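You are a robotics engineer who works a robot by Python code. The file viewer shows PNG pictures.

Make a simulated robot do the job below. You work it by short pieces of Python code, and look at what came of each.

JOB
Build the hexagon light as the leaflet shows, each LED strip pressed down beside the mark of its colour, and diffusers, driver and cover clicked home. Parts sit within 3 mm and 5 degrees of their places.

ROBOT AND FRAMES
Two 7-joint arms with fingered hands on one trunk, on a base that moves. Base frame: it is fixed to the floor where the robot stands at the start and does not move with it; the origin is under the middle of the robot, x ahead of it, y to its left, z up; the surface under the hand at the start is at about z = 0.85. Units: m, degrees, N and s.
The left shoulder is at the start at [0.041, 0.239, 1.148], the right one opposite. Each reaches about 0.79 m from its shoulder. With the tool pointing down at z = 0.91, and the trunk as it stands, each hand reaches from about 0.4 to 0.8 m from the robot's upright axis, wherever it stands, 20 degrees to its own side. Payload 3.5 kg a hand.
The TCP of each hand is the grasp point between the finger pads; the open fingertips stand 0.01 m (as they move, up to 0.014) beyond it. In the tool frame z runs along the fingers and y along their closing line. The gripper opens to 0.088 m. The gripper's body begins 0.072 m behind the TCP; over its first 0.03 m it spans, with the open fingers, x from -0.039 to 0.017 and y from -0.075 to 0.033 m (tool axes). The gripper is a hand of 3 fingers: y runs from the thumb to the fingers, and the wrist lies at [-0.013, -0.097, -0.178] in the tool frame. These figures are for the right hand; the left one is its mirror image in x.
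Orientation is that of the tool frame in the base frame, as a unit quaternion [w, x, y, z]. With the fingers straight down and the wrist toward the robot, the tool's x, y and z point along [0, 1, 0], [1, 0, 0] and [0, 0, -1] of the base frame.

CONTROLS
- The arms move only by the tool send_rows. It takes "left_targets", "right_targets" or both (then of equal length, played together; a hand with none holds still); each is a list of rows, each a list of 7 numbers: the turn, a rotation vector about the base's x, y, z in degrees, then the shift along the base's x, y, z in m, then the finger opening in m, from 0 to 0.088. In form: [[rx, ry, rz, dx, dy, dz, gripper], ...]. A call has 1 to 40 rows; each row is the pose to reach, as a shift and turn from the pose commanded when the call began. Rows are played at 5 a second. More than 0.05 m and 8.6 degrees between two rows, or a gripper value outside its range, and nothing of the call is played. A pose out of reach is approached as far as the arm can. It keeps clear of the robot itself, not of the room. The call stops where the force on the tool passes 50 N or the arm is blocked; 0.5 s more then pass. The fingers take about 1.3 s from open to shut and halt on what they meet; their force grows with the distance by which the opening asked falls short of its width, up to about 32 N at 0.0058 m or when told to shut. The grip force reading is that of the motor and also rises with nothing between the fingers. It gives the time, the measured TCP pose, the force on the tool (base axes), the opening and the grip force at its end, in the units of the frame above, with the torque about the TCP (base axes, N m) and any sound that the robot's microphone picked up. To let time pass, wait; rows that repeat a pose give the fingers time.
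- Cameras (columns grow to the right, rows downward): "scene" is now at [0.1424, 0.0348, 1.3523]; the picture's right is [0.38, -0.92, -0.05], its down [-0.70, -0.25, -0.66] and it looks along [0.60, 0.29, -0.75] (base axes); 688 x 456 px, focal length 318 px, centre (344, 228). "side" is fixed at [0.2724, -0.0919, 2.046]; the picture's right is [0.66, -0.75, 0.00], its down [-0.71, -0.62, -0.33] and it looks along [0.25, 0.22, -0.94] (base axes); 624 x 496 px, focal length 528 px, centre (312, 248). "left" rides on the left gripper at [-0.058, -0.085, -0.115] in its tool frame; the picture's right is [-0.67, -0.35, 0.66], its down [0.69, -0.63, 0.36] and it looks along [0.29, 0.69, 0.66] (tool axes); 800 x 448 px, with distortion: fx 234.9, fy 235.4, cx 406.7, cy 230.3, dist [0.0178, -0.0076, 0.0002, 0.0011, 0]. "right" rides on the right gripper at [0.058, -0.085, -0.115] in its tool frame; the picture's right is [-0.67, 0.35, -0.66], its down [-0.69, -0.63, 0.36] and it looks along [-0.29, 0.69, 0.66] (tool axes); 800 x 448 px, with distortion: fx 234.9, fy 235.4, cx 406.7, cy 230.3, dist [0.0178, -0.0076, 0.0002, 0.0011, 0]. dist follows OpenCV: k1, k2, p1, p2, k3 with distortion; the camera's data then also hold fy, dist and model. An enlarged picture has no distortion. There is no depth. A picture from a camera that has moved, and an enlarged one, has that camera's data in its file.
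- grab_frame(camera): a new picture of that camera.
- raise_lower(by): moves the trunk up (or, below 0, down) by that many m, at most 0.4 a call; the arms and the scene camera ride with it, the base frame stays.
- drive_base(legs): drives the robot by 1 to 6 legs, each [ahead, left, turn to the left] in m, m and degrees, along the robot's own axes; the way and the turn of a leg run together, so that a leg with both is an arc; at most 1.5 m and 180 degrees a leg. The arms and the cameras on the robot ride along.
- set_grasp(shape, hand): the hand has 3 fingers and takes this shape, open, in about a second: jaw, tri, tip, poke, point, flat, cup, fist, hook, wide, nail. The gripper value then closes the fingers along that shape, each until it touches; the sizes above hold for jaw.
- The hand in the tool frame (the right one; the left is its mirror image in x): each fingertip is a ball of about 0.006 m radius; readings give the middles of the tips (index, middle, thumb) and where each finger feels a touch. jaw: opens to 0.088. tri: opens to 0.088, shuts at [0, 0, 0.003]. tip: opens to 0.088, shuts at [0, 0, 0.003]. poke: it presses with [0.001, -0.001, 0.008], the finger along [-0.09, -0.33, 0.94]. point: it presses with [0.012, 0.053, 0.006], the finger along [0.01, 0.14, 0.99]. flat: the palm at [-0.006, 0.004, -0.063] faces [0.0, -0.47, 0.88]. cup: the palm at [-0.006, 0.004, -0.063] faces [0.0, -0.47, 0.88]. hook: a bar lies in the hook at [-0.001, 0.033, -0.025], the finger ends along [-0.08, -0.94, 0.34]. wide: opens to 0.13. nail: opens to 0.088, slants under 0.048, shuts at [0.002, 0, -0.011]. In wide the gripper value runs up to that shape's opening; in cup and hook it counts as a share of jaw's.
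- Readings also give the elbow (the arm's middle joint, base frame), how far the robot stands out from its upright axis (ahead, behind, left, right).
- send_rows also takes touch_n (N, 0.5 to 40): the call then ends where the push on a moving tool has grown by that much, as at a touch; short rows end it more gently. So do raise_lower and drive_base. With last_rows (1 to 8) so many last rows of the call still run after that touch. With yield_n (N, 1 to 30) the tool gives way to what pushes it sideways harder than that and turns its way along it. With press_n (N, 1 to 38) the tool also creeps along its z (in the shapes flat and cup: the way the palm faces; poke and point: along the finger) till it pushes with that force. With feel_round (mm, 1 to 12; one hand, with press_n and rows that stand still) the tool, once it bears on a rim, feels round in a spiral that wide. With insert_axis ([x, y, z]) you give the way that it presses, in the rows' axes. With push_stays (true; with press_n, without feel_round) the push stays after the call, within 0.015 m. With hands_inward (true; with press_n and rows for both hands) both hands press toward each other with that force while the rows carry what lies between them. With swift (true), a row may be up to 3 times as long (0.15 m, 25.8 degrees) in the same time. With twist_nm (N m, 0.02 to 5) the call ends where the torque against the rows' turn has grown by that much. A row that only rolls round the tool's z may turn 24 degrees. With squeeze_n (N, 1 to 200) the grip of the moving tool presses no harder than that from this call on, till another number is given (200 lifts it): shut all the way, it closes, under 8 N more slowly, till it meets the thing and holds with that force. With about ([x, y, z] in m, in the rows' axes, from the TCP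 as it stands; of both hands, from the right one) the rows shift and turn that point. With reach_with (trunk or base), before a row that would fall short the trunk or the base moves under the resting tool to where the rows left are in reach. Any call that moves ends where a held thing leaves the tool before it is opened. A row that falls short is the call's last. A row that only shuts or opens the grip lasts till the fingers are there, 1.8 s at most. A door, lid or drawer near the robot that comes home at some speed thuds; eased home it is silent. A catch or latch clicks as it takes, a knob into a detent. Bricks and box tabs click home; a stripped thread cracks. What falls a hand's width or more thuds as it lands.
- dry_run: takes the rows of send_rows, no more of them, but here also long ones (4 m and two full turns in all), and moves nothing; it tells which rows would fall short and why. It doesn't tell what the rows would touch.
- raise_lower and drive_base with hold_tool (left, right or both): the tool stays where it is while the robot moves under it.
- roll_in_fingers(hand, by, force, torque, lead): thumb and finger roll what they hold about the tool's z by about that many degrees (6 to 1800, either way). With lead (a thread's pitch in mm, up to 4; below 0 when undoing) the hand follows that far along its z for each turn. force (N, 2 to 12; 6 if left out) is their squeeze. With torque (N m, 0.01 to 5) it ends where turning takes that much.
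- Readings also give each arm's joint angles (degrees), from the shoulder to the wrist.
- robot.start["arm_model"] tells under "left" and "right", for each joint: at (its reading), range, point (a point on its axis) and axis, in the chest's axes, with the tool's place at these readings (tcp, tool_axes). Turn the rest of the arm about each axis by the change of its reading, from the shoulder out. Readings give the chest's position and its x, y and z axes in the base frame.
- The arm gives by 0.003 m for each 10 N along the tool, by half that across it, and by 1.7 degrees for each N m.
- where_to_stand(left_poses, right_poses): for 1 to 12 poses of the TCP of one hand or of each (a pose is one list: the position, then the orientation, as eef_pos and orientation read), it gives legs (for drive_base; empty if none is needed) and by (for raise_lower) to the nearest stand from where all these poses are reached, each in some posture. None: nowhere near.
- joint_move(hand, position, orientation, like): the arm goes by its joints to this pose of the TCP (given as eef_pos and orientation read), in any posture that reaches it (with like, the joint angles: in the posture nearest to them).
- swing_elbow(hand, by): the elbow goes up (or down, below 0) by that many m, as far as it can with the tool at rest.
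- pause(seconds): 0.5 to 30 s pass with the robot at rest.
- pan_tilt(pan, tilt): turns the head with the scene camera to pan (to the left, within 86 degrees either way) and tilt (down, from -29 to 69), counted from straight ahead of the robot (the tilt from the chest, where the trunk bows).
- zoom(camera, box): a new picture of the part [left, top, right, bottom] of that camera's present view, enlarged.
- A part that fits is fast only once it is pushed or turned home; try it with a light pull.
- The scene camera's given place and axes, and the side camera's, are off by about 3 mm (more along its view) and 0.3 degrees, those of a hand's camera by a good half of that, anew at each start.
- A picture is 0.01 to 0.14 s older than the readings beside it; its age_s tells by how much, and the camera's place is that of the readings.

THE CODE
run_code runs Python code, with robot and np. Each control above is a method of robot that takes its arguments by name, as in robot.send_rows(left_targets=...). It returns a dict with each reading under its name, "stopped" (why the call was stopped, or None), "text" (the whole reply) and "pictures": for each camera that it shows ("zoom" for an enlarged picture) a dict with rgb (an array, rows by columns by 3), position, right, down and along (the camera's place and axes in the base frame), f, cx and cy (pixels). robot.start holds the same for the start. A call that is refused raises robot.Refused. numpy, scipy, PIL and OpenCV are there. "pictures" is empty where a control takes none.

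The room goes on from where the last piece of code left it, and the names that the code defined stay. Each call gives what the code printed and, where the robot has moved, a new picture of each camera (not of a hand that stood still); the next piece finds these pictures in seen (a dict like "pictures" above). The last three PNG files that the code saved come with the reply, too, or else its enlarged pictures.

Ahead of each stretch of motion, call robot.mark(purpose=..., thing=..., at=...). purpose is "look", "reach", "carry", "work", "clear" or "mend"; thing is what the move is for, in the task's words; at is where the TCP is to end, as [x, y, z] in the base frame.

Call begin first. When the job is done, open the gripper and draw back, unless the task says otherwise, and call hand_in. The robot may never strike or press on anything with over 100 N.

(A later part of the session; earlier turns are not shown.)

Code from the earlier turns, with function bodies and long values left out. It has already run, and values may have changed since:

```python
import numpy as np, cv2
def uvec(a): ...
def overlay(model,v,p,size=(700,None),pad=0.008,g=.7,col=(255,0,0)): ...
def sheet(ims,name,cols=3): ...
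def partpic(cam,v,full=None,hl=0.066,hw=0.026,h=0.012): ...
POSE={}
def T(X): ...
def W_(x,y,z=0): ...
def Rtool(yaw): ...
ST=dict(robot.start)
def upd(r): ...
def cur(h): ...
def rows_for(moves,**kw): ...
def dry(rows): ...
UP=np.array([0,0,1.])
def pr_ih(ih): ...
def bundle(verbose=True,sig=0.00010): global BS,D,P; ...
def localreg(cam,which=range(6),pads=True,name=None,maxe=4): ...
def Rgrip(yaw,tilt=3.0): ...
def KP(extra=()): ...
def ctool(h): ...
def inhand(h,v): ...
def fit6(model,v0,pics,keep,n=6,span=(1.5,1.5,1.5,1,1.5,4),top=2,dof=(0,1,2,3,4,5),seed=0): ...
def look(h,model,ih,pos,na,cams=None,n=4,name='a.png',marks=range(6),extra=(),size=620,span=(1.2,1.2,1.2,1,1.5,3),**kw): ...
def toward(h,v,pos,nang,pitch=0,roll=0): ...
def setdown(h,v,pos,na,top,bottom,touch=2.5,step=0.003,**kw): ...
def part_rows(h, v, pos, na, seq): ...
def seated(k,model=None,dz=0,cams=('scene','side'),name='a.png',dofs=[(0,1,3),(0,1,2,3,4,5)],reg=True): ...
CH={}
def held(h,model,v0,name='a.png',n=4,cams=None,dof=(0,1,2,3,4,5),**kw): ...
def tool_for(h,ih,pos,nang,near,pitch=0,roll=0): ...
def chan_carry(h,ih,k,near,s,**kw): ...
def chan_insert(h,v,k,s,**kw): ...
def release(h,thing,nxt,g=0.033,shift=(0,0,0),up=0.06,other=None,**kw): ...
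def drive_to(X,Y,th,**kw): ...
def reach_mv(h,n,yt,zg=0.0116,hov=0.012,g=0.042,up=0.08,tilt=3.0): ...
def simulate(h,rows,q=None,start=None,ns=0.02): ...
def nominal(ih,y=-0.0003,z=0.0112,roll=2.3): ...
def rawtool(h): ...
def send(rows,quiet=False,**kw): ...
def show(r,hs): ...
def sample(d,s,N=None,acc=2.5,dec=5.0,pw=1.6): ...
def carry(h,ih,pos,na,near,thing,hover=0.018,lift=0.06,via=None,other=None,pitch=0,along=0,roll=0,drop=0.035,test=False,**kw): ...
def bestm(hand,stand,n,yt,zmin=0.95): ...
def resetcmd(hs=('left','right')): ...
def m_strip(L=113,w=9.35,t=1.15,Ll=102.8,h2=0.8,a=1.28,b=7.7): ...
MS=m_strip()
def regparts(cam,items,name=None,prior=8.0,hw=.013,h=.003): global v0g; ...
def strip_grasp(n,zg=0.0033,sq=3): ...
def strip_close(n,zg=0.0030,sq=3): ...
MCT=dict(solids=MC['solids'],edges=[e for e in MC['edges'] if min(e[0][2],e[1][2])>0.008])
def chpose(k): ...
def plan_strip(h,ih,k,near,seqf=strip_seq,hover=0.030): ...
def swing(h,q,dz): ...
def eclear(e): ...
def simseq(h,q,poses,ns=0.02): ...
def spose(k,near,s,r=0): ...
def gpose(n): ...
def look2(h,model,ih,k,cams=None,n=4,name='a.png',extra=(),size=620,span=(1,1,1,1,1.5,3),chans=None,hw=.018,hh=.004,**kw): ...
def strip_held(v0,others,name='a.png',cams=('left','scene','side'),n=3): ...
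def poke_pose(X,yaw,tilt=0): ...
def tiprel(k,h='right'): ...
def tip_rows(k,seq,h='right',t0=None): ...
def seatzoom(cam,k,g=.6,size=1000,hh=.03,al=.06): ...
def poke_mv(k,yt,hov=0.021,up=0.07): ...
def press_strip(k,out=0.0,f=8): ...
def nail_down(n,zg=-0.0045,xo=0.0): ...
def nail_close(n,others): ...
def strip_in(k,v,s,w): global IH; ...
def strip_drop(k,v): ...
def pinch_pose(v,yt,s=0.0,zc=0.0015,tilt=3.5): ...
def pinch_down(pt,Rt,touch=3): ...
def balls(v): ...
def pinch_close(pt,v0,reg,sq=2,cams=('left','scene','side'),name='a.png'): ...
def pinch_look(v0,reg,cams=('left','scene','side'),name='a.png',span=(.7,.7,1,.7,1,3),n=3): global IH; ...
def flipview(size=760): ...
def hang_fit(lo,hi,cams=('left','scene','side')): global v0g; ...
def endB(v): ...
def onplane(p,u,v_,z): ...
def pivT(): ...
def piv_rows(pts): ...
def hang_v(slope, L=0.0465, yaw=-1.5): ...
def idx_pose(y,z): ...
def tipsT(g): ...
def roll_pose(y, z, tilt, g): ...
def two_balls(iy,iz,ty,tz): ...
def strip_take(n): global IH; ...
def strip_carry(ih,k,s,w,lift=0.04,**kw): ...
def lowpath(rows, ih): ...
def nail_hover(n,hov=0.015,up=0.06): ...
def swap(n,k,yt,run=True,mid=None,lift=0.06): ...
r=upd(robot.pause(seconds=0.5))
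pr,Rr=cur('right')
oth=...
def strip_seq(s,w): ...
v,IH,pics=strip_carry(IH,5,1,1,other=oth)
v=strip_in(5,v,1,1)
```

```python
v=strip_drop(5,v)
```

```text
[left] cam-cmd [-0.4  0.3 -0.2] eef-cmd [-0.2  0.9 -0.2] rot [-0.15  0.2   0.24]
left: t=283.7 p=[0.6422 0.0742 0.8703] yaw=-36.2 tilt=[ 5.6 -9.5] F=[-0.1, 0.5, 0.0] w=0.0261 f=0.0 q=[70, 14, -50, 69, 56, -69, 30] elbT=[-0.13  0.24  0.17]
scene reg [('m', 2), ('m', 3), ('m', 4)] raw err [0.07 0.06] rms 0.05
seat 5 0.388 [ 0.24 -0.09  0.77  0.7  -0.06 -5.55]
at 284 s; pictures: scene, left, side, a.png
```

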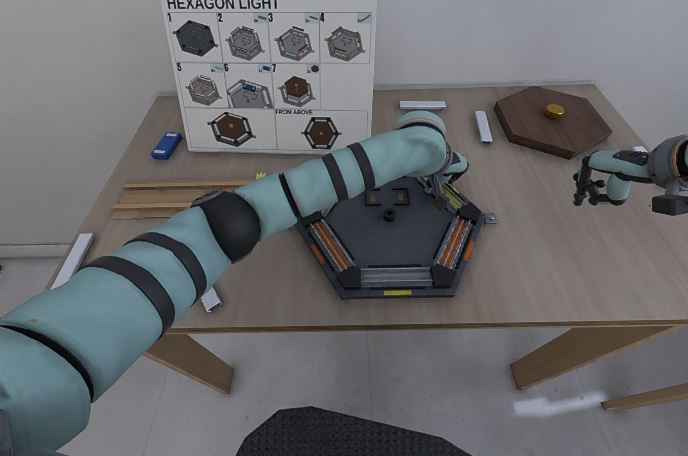

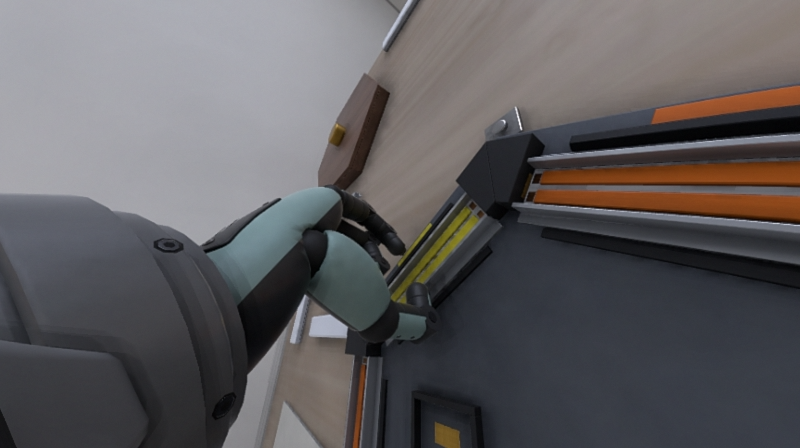

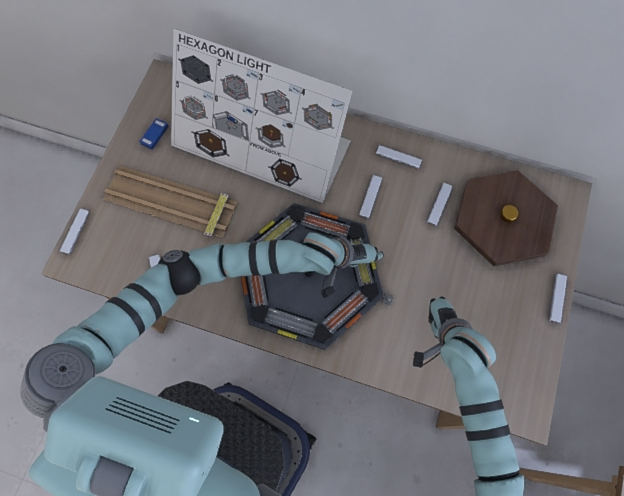

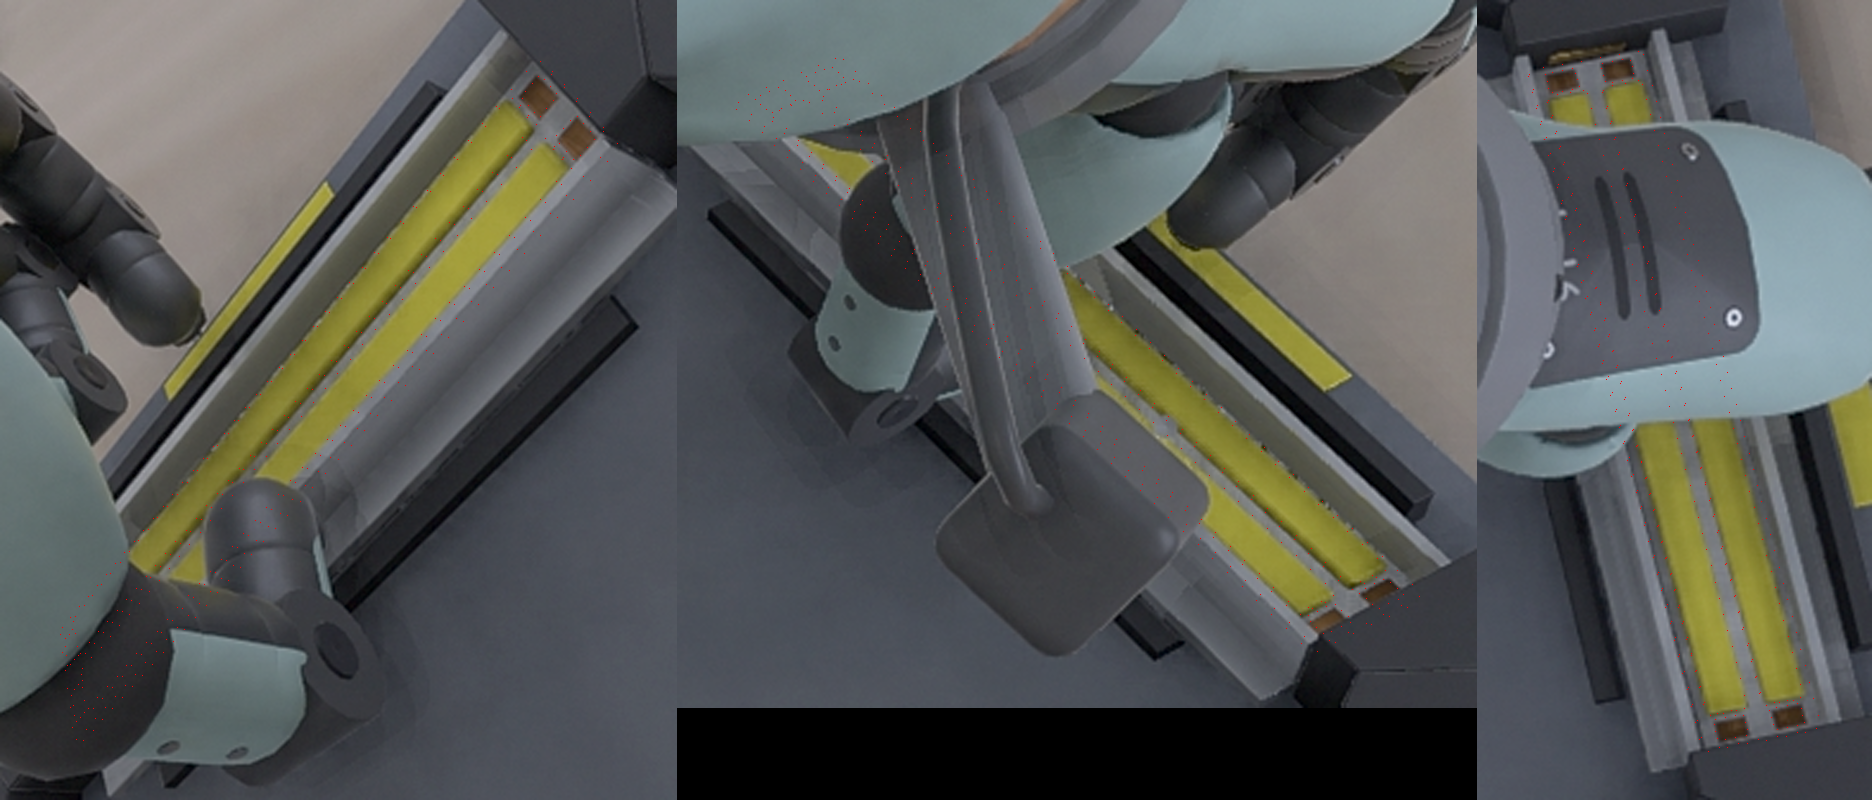

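```python
for yt in (10,20,30):
    print('yt',yt); swap('s6',5,yt,run=False)
```

```text
yt 10
15 every row is in reach

left 37 0.17 [ 45.  56. -27.  78. 126. -91. -37.]
right 40 0.21 [ 71.  38. -59.  85.  69. -74.  60.]
hands apart [np.float64(0.22), np.float64(0.21), np.float64(0.21), np.float64(0.23), np.float64(0.24), np.float64(0.26), np.float64(0.27), np.float64(0.29), np.float64(0.31), np.float64(0.33), np.float64(0.35), np.float64(0.36), np.float64(0.37), np.float64(0.37), np.float64(0.37)]
yt 20
15 every row is in reach

left 37 0.17 [ 45.  56. -27.  78. 126. -91. -37.]
right 40 0.209 [ 70.  39. -57.  83.  75. -69.  44.]
hands apart [np.float64(0.22), np.float64(0.21), np.float64(0.21), np.float64(0.23), np.float64(0.24), np.float64(0.26), np.float64(0.27), np.float64(0.29), np.float64(0.31), np.float64(0.33), np.float64(0.35), np.float64(0.36), np.float64(0.37), np.float64(0.37), np.float64(0.37)]
yt 30
15 every row is in reach

left 37 0.17 [ 45.  56. -27.  78. 126. -91. -37.]
right 40 0.207 [ 70.  38. -55.  80.  82. -66.  28.]
hands apart [np.float64(0.22), np.float64(0.21), np.float64(0.21), np.float64(0.23), np.float64(0.24), np.float64(0.26), np.float64(0.27), np.float64(0.29), np.float64(0.31), np.float64(0.33), np.float64(0.35), np.float64(0.36), np.float64(0.37), np.float64(0.37), np.float64(0.37)]
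at 284 s; pictures: scene, side
```

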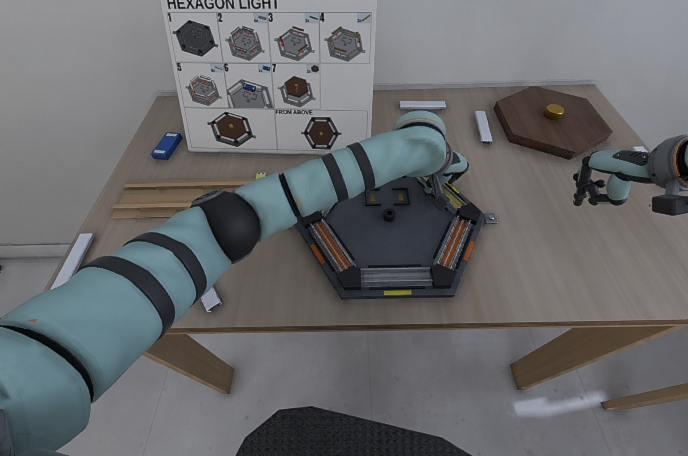

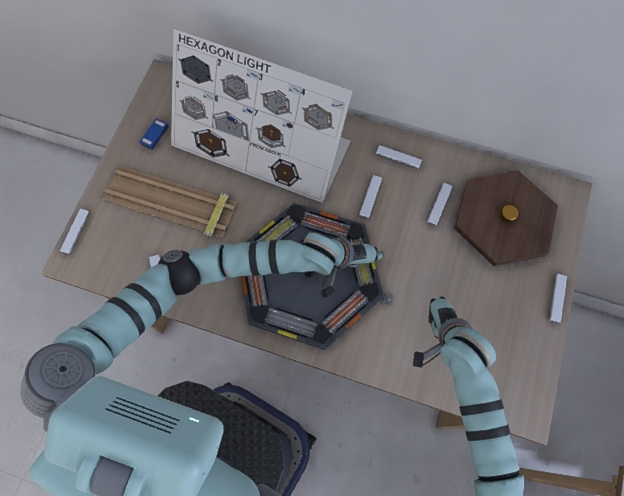

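```python
swap('s6',5,20)
```

```text
15 every row is in reach

left 37 0.17 [ 45.  56. -27.  78. 126. -91. -37.]
right 40 0.209 [ 70.  39. -57.  83.  75. -69.  44.]
hands apart [np.float64(0.22), np.float64(0.21), np.float64(0.21), np.float64(0.23), np.float64(0.24), np.float64(0.26), np.float64(0.27), np.float64(0.29), np.float64(0.31), np.float64(0.33), np.float64(0.35), np.float64(0.36), np.float64(0.37), np.float64(0.37), np.float64(0.37)]
  [left] cam-cmd [0.5 0.7 1.8] eef-cmd [ 0.7 -0.8  0.2] rot [-0.12 -0.03  0.21]
  [right] cam-cmd [-0.5 -0.9 -0.1] eef-cmd [ 2.3 -0.7 -0.2] rot [ 0.16  0.08 -0.26]
left: t=287.8 p=[0.5046 0.4126 0.8713] yaw=-67.3 tilt=[-3.3 -1.5] F=[-0.1, 0.3, -0.4] w=0.0262 f=0.2 q=[45, 56, -26, 79, 126, -91, -36] elbT=[-0.18  0.48  0.18]
right: t=287.8 p=[0.641  0.0755 0.8885] yaw=42.6 tilt=[0.1 0.2] F=[-0.2, 0.4, 0.1] w=0.0002 f=0.0 q=[70, 39, -57, 84, 76, -69, 45] elbT=[-0.26 -0.32  0.21]
scene reg [('m', 1), ('m', 2), ('m', 3), ('m', 4)] raw err [-0.04  0.05] rms 0.03
right no marks
[-0.8 -2.2 23.1]
at 288 s; pictures: scene, right, left, side, a.png
```

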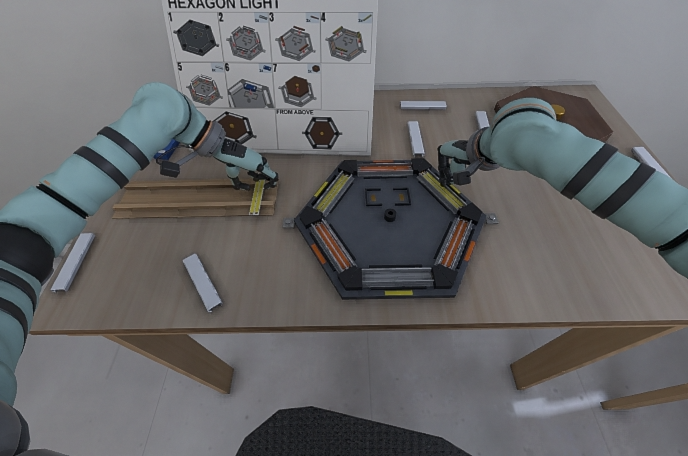

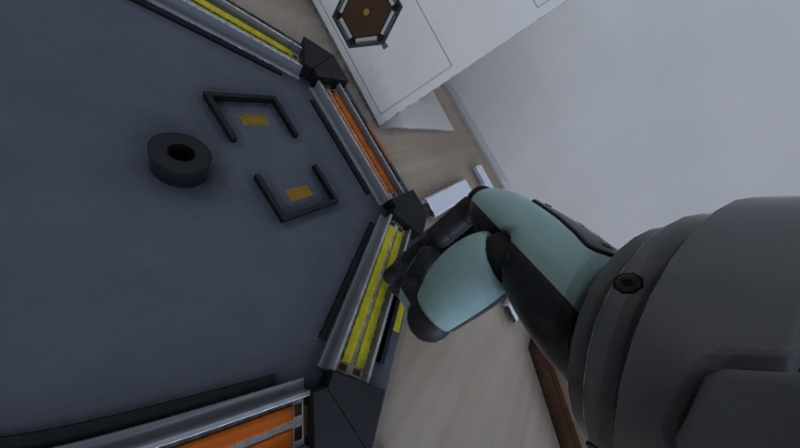

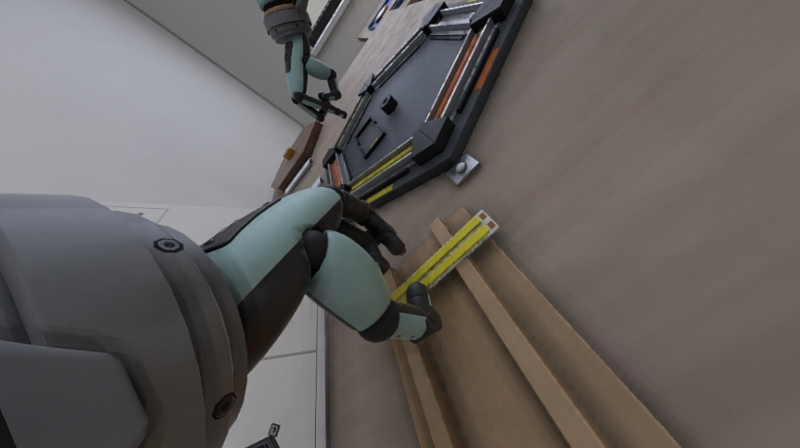

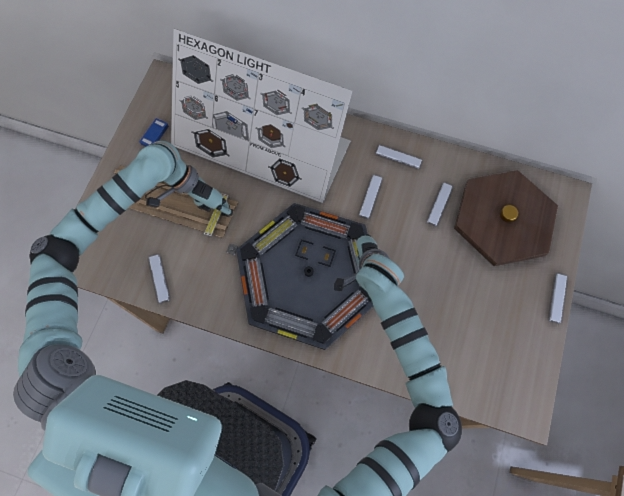

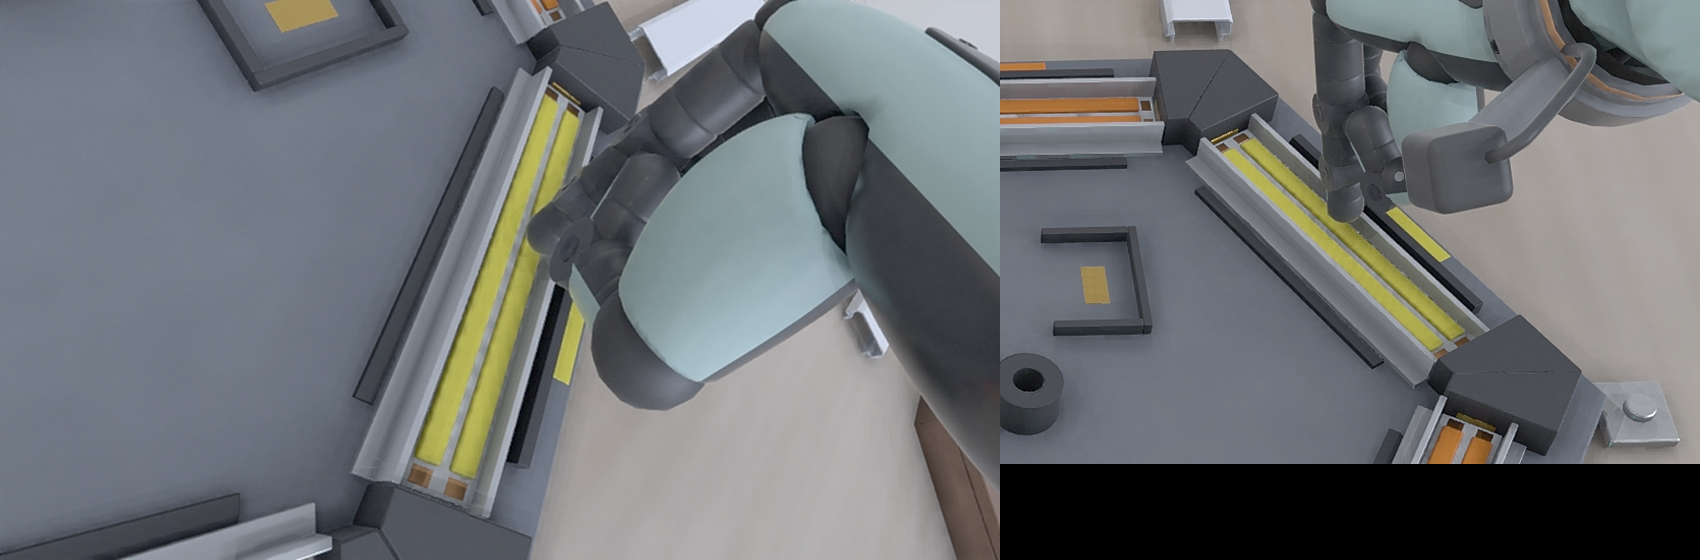

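```python
regparts('right',[(MCT,CH[j]) for j in (5,0,4)],hw=.02,h=.01); print(tiprel(5))
tr=tiprel(5)
if abs(tr[1])<4 and abs(tr[2]-21.5)<4:
    r=press_strip(5,out=0.0)
```

```text
regparts [ 0.19  0.78  0.52 -0.27 -0.1  -0.1 ] 0.471 tool shift [ 0.4 -0.8 -0.6] vs eef [-2.3 -1.  -0.4] vs cmd [-0.  -1.7 -0.7]
[-0.5 -1.4 22.5]
  [right] cam-cmd [-0.2 -1.4  2.2] eef-cmd [ 0.8 -2.   1.7] rot [ 0.19  0.07 -0.25]
right: t=289.4 p=[0.6403 0.0729 0.8754] yaw=42.6 tilt=[0.2 0.2] F=[1.8, 0.3, 6.5] w=0.0002 f=0.1 q=[69, 39, -57, 83, 74, -67, 44] elbT=[-0.26 -0.32  0.21]
  stopped:  {'right_touch': [[0.004, 0.0017, 0.0081], None, None], 'heard': 'snap'}
right no marks
HEARD snap [-0.1 -0.3 10.4]
at 289 s; pictures: scene, right, side, 3220_zoom.png, 3233_zoom.png, 3234_zoom.png
```

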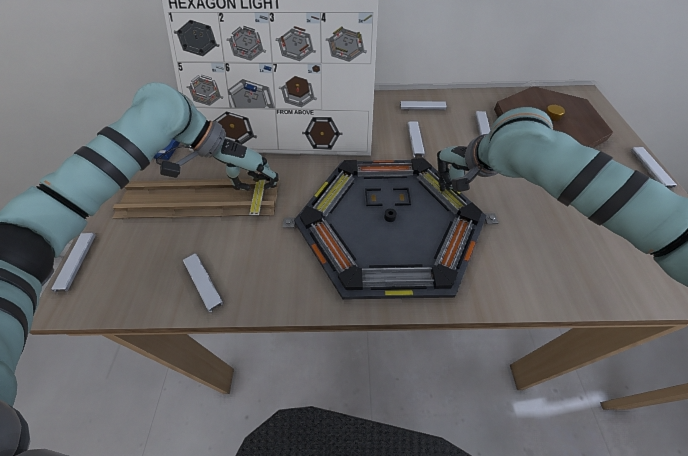

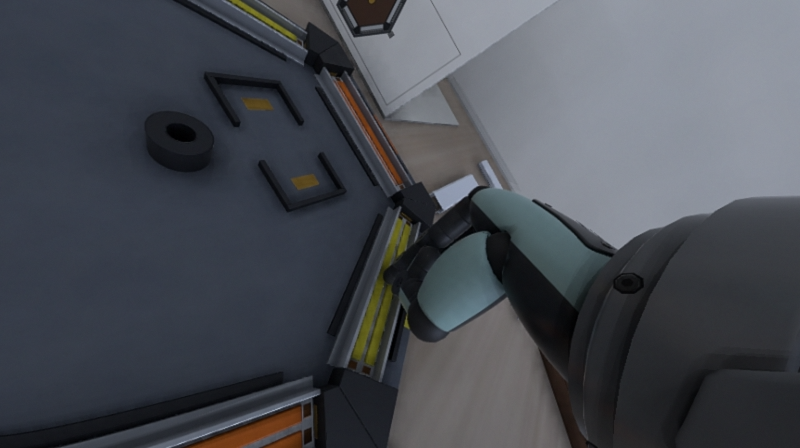

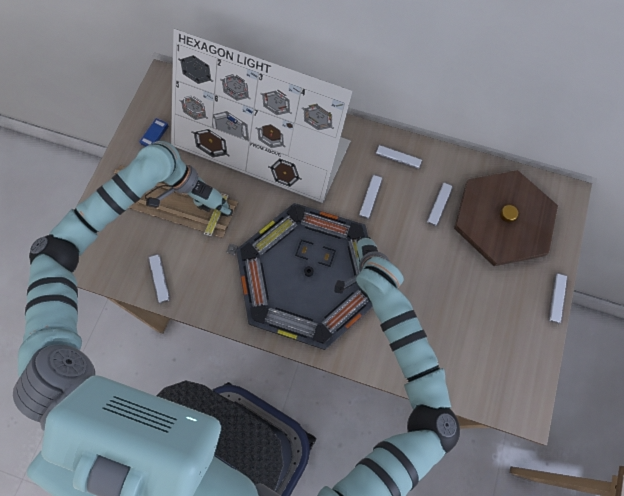

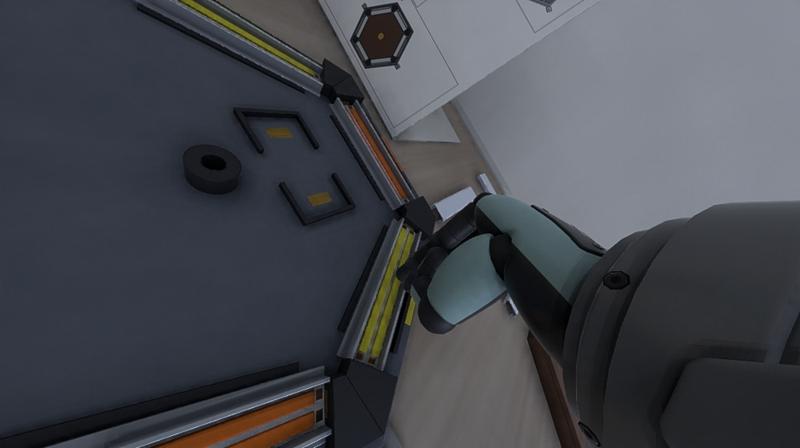

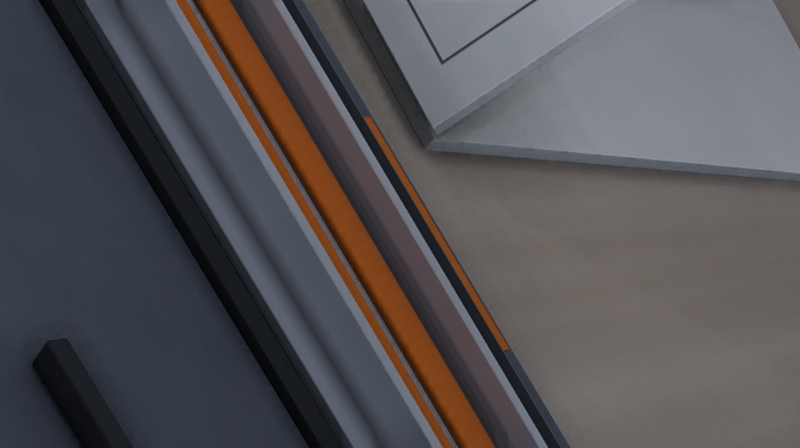

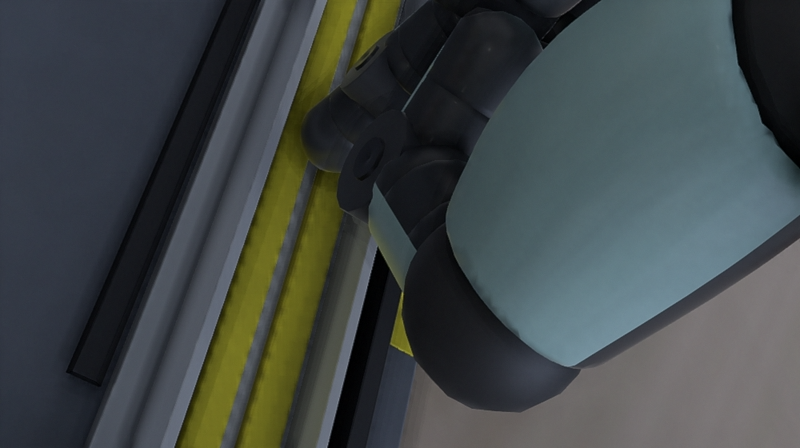

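```python
pt,Rt=pinch_pose(POSE['s6'],-90)
regparts('left',[(MS,POSE['s6'])],hw=.02,h=.01); print((pt-ctool('left')[0])*1000)
regparts('left',[(MS,POSE['s6']),(MCT,CH[1]),(MCT,CH[2])],hw=.02,h=.01,name='a.png'); print((pt-ctool('left')[0])*1000)
print(localreg('left',pads=False)); print((pt-ctool('left')[0])*1000)
```

```text
regparts [ 0.83  1.76 -1.24 -1.12  1.01  0.93] 0.443 tool shift [-0.8  2.9 -1.1] vs eef [-1.2  1.4  1.2] vs cmd [-1.   0.8  1.4]
[  0.7486   0.122  -16.5969]
regparts [ 1.5   1.9  -1.2  -1.12  0.07  0.48] 0.461 tool shift [-0.8  2.9 -1.2] vs eef [-1.2  1.5  1. ] vs cmd [-1.   0.9  1.2]
[  0.7547   0.0551 -16.4108]
left reg [('m', 2)] raw err [2.1  2.02] rms 0.03
3
[  0.4493   0.8648 -16.4879]
at 289 s; pictures: a.png
```

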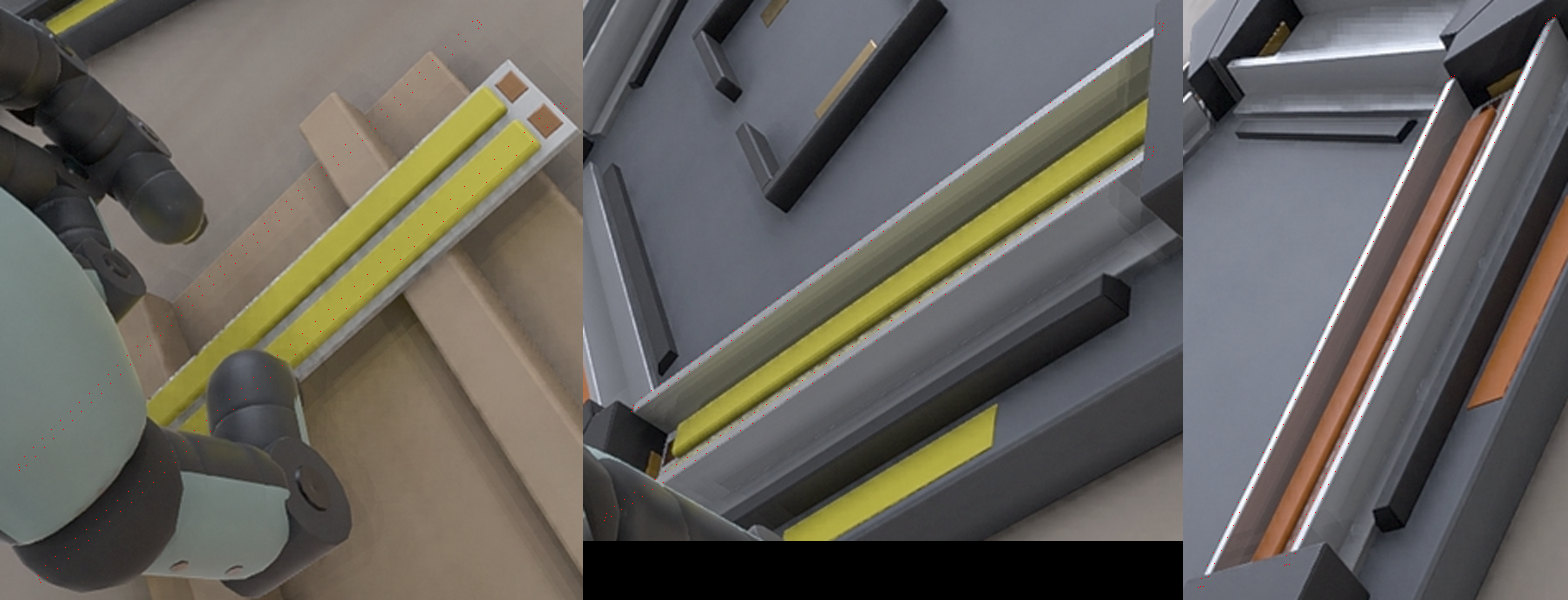

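```python
regparts('left',[(MCT,CH[1]),(MCT,CH[2])],hw=.02,h=.01)
localreg('scene',pads=False)
v0=POSE['s6'].copy(); print('old',(T(v0[:3])*1000).round(1),v0[3:]-[P[3],0,0])
pics=[partpic(c,v0,hw=.03,h=.005) for c in ('left','scene','side')]
best=None
for dy in (0,.005,.010,-.005):
    v1=v0.copy(); v1[:3]+=uvec(P[3]+90)*dy
    vv,sc=fit6(MS,v1,pics,KP(),n=3,span=(2,2,.5,2,.3,.3))
    print(dy,round(sc,3),(T(vv[:3])*1000).round(1),(vv[3:]-[P[3],0,0]).round(1))
    if best is None or sc>best[1]: best=(vv,sc)
sheet([overlay(MS,best[0],p,(620,)) for p in pics],'a.png')
```

```text
regparts [ 1.42  2.44 -0.69 -0.57  0.08  0.38] 0.469 tool shift [-0.3  2.8 -1.6] vs eef [-0.7  1.3  0.6] vs cmd [-0.5  0.7  0.8]
scene reg [('m', 1), ('m', 2), ('m', 3), ('m', 4)] raw err [-0.04  0.05] rms 0.04
old [ 67.9 259.4  14.2] [-0.0546  0.      0.    ]
0 0.448 [ 68.1 259.4  14.1] [ 0.  -0.1  0.4]
0.005 0.448 [ 68.1 259.4  14.1] [ 0.  -0.1  0.4]
0.01 0.317 [ 68.1 267.5  13.1] [ -0.   -0.1 -11.8]
-0.005 0.302 [ 68.1 251.2  13.1] [-0.1 -0.2 11.7]
at 289 s; pictures: a.png
```

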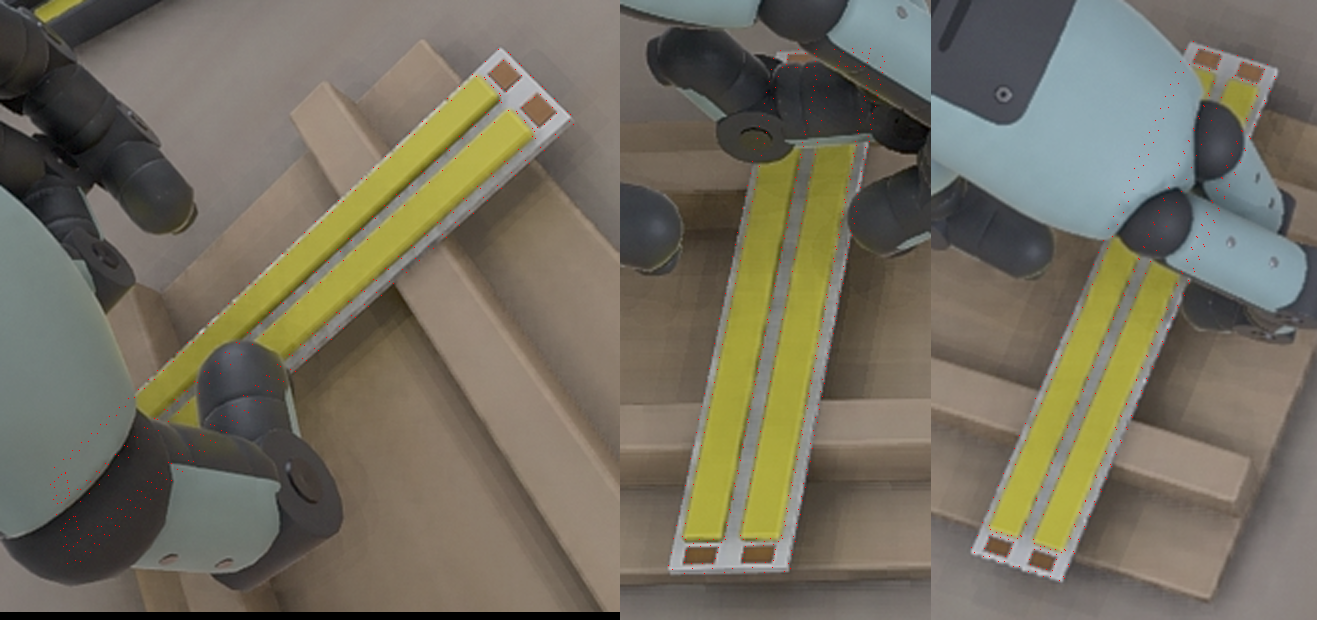

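```python
v=strip_take('s6')
```

```text
regparts [ 0.84  1.74 -1.26 -1.17  0.99  0.84] 0.443 tool shift [-0.8  2.9 -1.1] vs eef [-1.2  1.4  1.2] vs cmd [-1.   0.8  1.4]
delta [  0.8   0.1 -16.6] [-0.1   0.03  0.09]
  [left] cam-cmd [-1.6  0.   0.1] eef-cmd [ 0.9 -0.2 -1.3] rot [ 0.14 -0.04  0.11]
left: t=290.9 p=[0.5055 0.4133 0.8532] yaw=-67.3 tilt=[-3.3 -1.5] F=[-0.2, 0.6, 0.1] w=0.0262 f=0.1 q=[44, 55, -26, 77, 124, -90, -38] elbT=[-0.18  0.48  0.17]
  stopped:  {'right_touch': [[0.0045, 0.0012, 0.0092], None, None]}
regparts [-0.18  0.45 -0.71  0.25 -0.32  0.47] 0.452 tool shift [0.1 0.6 0.6] vs eef [-2.4  0.8  2.1] vs cmd [-1.5  0.6  0.7]
left to go [0.5 0.2 0.6] [[0.9, -20.2, 2.0], [-0.0, 19.1, 1.0]]
  [left] cam-cmd [-2.  -0.2 -0.5] eef-cmd [ 0.3 -0.4 -2. ] rot [ 0.14 -0.03  0.11]
left: t=292.2 p=[0.5055 0.4133 0.8532] yaw=-67.3 tilt=[-3.3 -1.5] F=[0.4, -0.3, -1.3] w=0.0159 f=1.6 q=[44, 55, -26, 77, 124, -90, -38] elbT=[-0.18  0.48  0.17]
  stopped:  {'left_touch': [[-0.0012, 0.0082, -0.0108], None, [-0.0022, -0.0104, -0.0124]], 'right_touch': [[0.004, 0.0035, 0.0088], None, None]}
[[-0.0024, 0.0117, -0.0101], [0.0069, -0.0032, -0.0423], [-0.0024, -0.0158, -0.0122]]
regparts [ 0.1   0.2   0.19 -0.13  0.26 -0.89] 0.457 tool shift [-0.1  0.1 -0.5] vs eef [-2.4  0.3  1. ] vs cmd [-2.1 -0.1 -1. ]
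0.449 moved [ 0.2 -0.2  0.3 -1.   0.3  0.1] balls [[-1.2, -13.4, -0.6], [-1.7, 14.2, -0.3]] T [ 68.  259.1  14.5] [-1.1  0.3  0.1]
in hand: [ -0.92  -1.59 -11.54] mm, turn [ 3.79 -0.16  1.04]
at 292 s; pictures: scene, left, side, a.png
```

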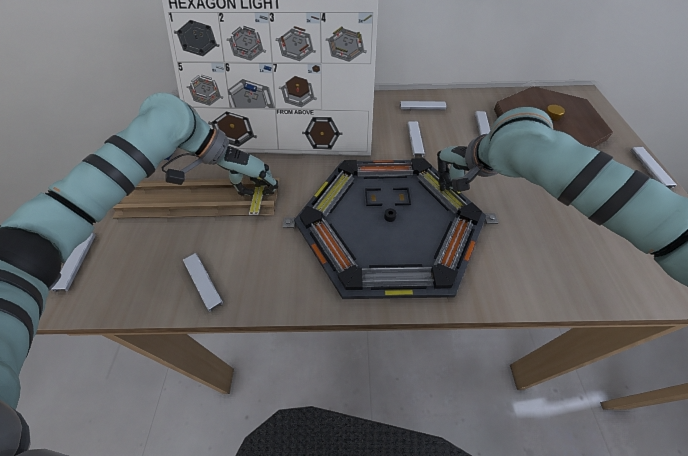

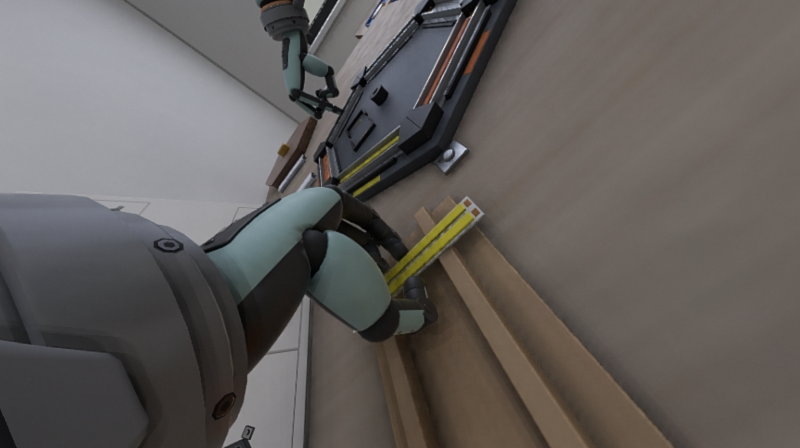

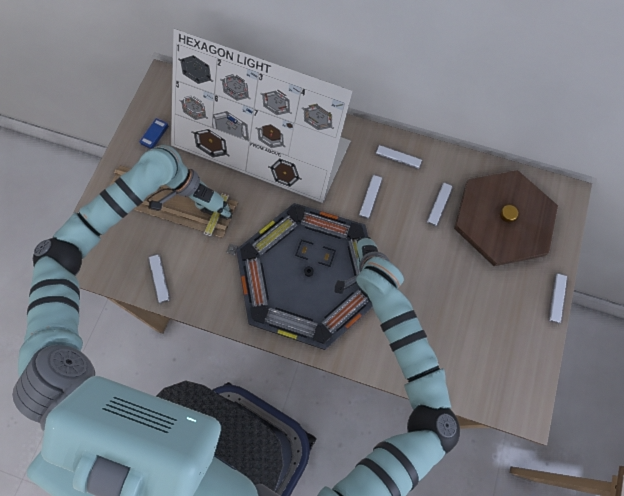

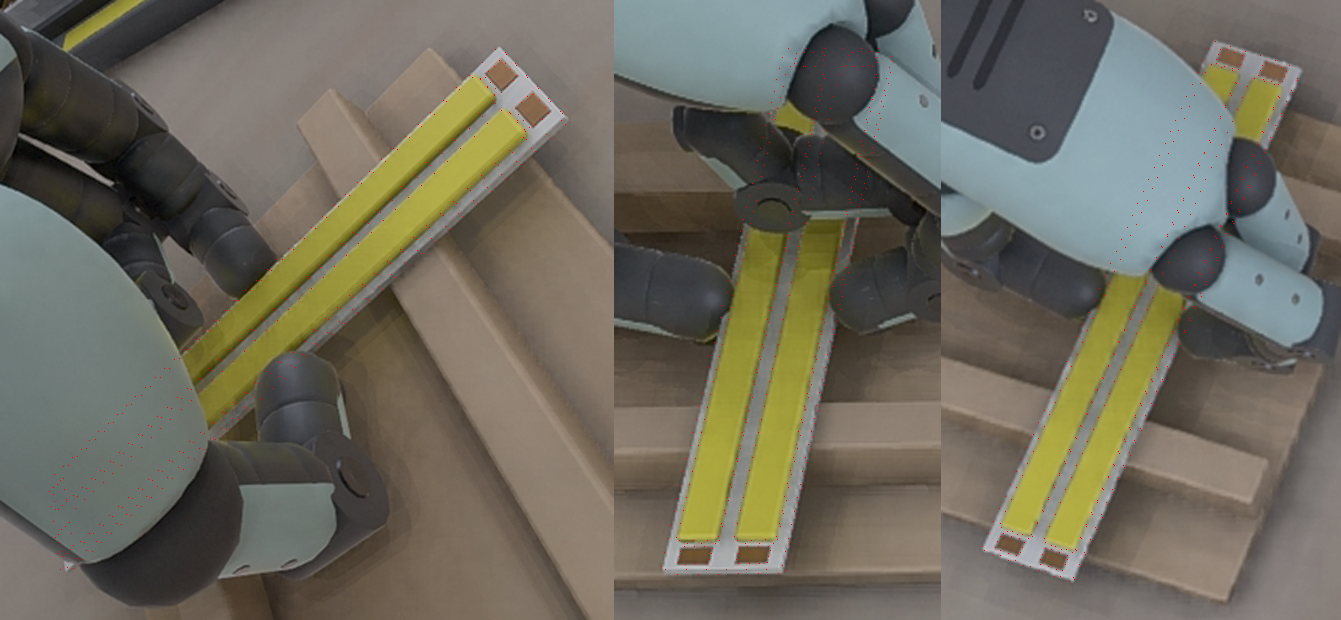

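```python
r=robot.grab_frame(camera='left'); print([k for k in r.keys()])
regparts('left',[(MCT,CH[1]),(MCT,CH[2])],hw=.02,h=.01); print(localreg('left',pads=False),((ctool('left')[0]-cur('left')[0])*1000).round(1))
localreg('scene',pads=False)
pics=[partpic(c,v,hw=.016,h=.003) for c in ('left','scene','side')]
for sub in ([0,1,2],[1,2],[0]):
    vv,sc=fit6(MS,v,[pics[i] for i in sub],KP(),n=2,span=(.5,.5,.7,.5,.5,2))
    print(sub,round(sc,3),(T(vv[:3])*1000).round(1),(vv[3:]-[P[3],0,0]).round(1),pr_ih(inhand('left',vv)),balls(vv))
```

```text
['stopped', 'text', 'taken', 'pictures']
regparts [ 0.04  0.55 -0.11 -0.05 -0.63  0.32] 0.495 tool shift [0.5 0.5 0.1] vs eef [-1.9  0.7  1.6] vs cmd [-1.6  0.3 -0.4]
left reg [('m', 1), ('m', 2)] raw err [-0.25 -0.04] rms 0.04
4 [-2.3  0.6  1.9]
scene reg [('m', 1), ('m', 2), ('m', 3), ('m', 4)] raw err [ 0.07 -0.  ] rms 0.04
[0, 1, 2] 0.454 [ 68.1 258.9  14.7] [-1.1  0.2 -0.1] in hand: [ -0.98  -1.24 -10.84] mm, turn [ 3.59 -0.29  0.9 ] [[-1.2, -13.0, 0.1], [-1.7, 14.6, 0.4]]
[1, 2] 0.454 [ 68.5 259.4  13.3] [-1.1  0.4 -1.1] in hand: [-0.58 -1.79 -9.48] mm, turn [ 2.58 -0.47  0.88] [[-1.6, -13.5, 1.2], [-2.1, 14.1, 2.1]]
[0] 0.459 [ 68.1 258.3  14.1] [-1.3  0.4 -0.5] in hand: [ -0.97  -0.65 -10.15] mm, turn [ 3.19 -0.51  1.08] [[-1.2, -12.4, 0.6], [-1.7, 15.2, 1.2]]
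at 292 s; pictures: 3342_zoom.png, 3344_zoom.png, 3346_zoom.png
```

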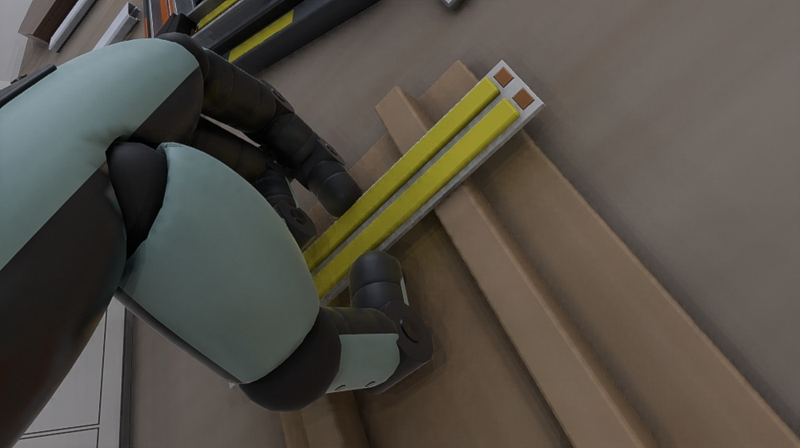

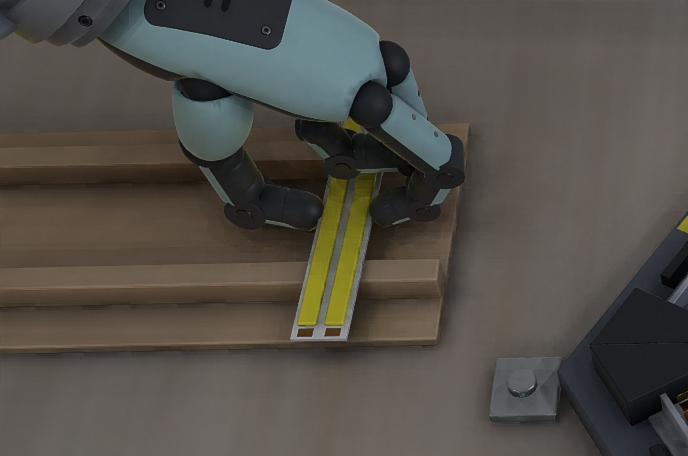

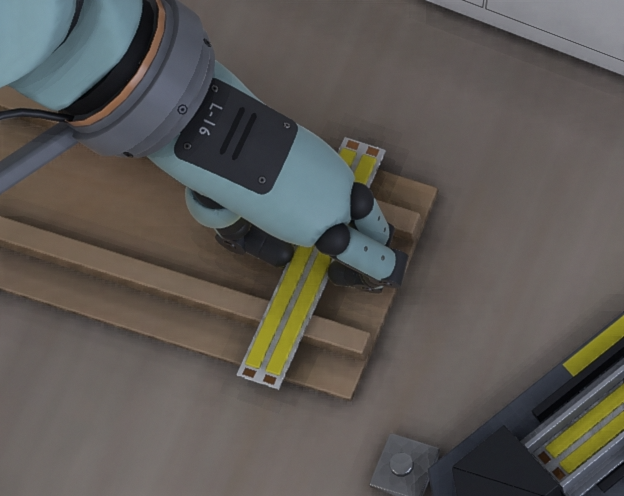

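```python
IH=(np.array([-0.001,-0.0012,-0.0103]),IH[1])
pr,Rr=cur('right')
for yt in (20,40,60):
    print('poke3',yt); mvr=poke_mv(3,yt); rr=rows_for({'right':[(pr+UP*0.05,None,None),(W_(-0.06,-0.25,0.10),Rgrip(P[3]+yt,0),None)]+mvr})['right']
    o=simulate('right',rr); print(round(min(x[2] for x in o)),round(min(x[3][2] for x in o),3),o[-1][0].round(),o[-1][3].round(2))
oth={'right':[(pr+UP*0.05,None,None),(W_(-0.04,-0.25,0.10),Rgrip(P[3]+30,0),None),(W_(-0.04,-0.25,0.10),None,None)]}
for s in (1,-1):
    rows=strip_carry(IH,3,s,1,lift=0.03,other=oth,test=True); t=dry(rows); print(s,len(rows['left']),t[:300])
    for h in rows:
        o=simulate(h,rows[h]); print(h,round(min(x[2] for x in o)),round(min(x[3][2] for x in o),3),o[-1][0].round(),o[-1][3].round(2))
    print(lowpath(rows['left'],IH))
```

```text
poke3 20
15 0.19 [ 67.  40. -68. 127.  65. -96.  94.] [-0.27 -0.33  0.19]
poke3 40
18 0.186 [ 64.  43. -63. 124.  69. -80.  62.] [-0.28 -0.34  0.19]
poke3 60
24 0.187 [ 63.  44. -60. 118.  83. -72.  30.] [-0.29 -0.35  0.19]
1 18 every row is in reach
left fingertips at the last pose, as now bent (base frame): [[0.439, 0.106, 0.893], [0.417, 0.113, 0.921], [0.413, 0.095, 0.893]]
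right fingertips at the last pose, as now bent (base frame): [[0.598, -0.093, 0.945], [0.605, -0.102, 0.988], [0.594, -0.094, 0.981]]
left 14 0.05 [  41.   13.  -51.  123.   55. -146.  138.] [-0.22  0.29  0.05]
right 40 0.205 [ 59.  70. -45. 104. 101. -68.  20.] [-0.38 -0.43  0.26]
[(258, 22), (248, 40), (230, 52), (211, 57), (191, 59), (172, 59), (153, 58), (133, 56), (114, 54), (95, 52), (75, 49), (56, 46), (36, 43), (20, 39), (9, 36), (3, 33), (0, 31), (0, 30)]
-1 18 every row is in reach
left fingertips at the last pose, as now bent (base frame): [[0.439, 0.106, 0.893], [0.422, 0.102, 0.924], [0.413, 0.095, 0.892]]
right fingertips at the last pose, as now bent (base frame): [[0.598, -0.093, 0.945], [0.605, -0.102, 0.988], [0.594, -0.094, 0.981]]
left 0 0.133 [  92.   21.  -89.  112.  103. -139.  172.] [-0.1   0.22  0.27]
right 40 0.205 [ 59.  70. -45. 104. 101. -68.  20.] [-0.38 -0.43  0.26]
[(258, 22), (248, 41), (230, 52), (211, 57), (191, 59), (172, 60), (153, 59), (133, 57), (114, 54), (95, 52), (75, 49), (56, 46), (36, 43), (20, 40), (9, 36), (3, 34), (0, 31), (0, 30)]
at 292 s; pictures: scene, side
```

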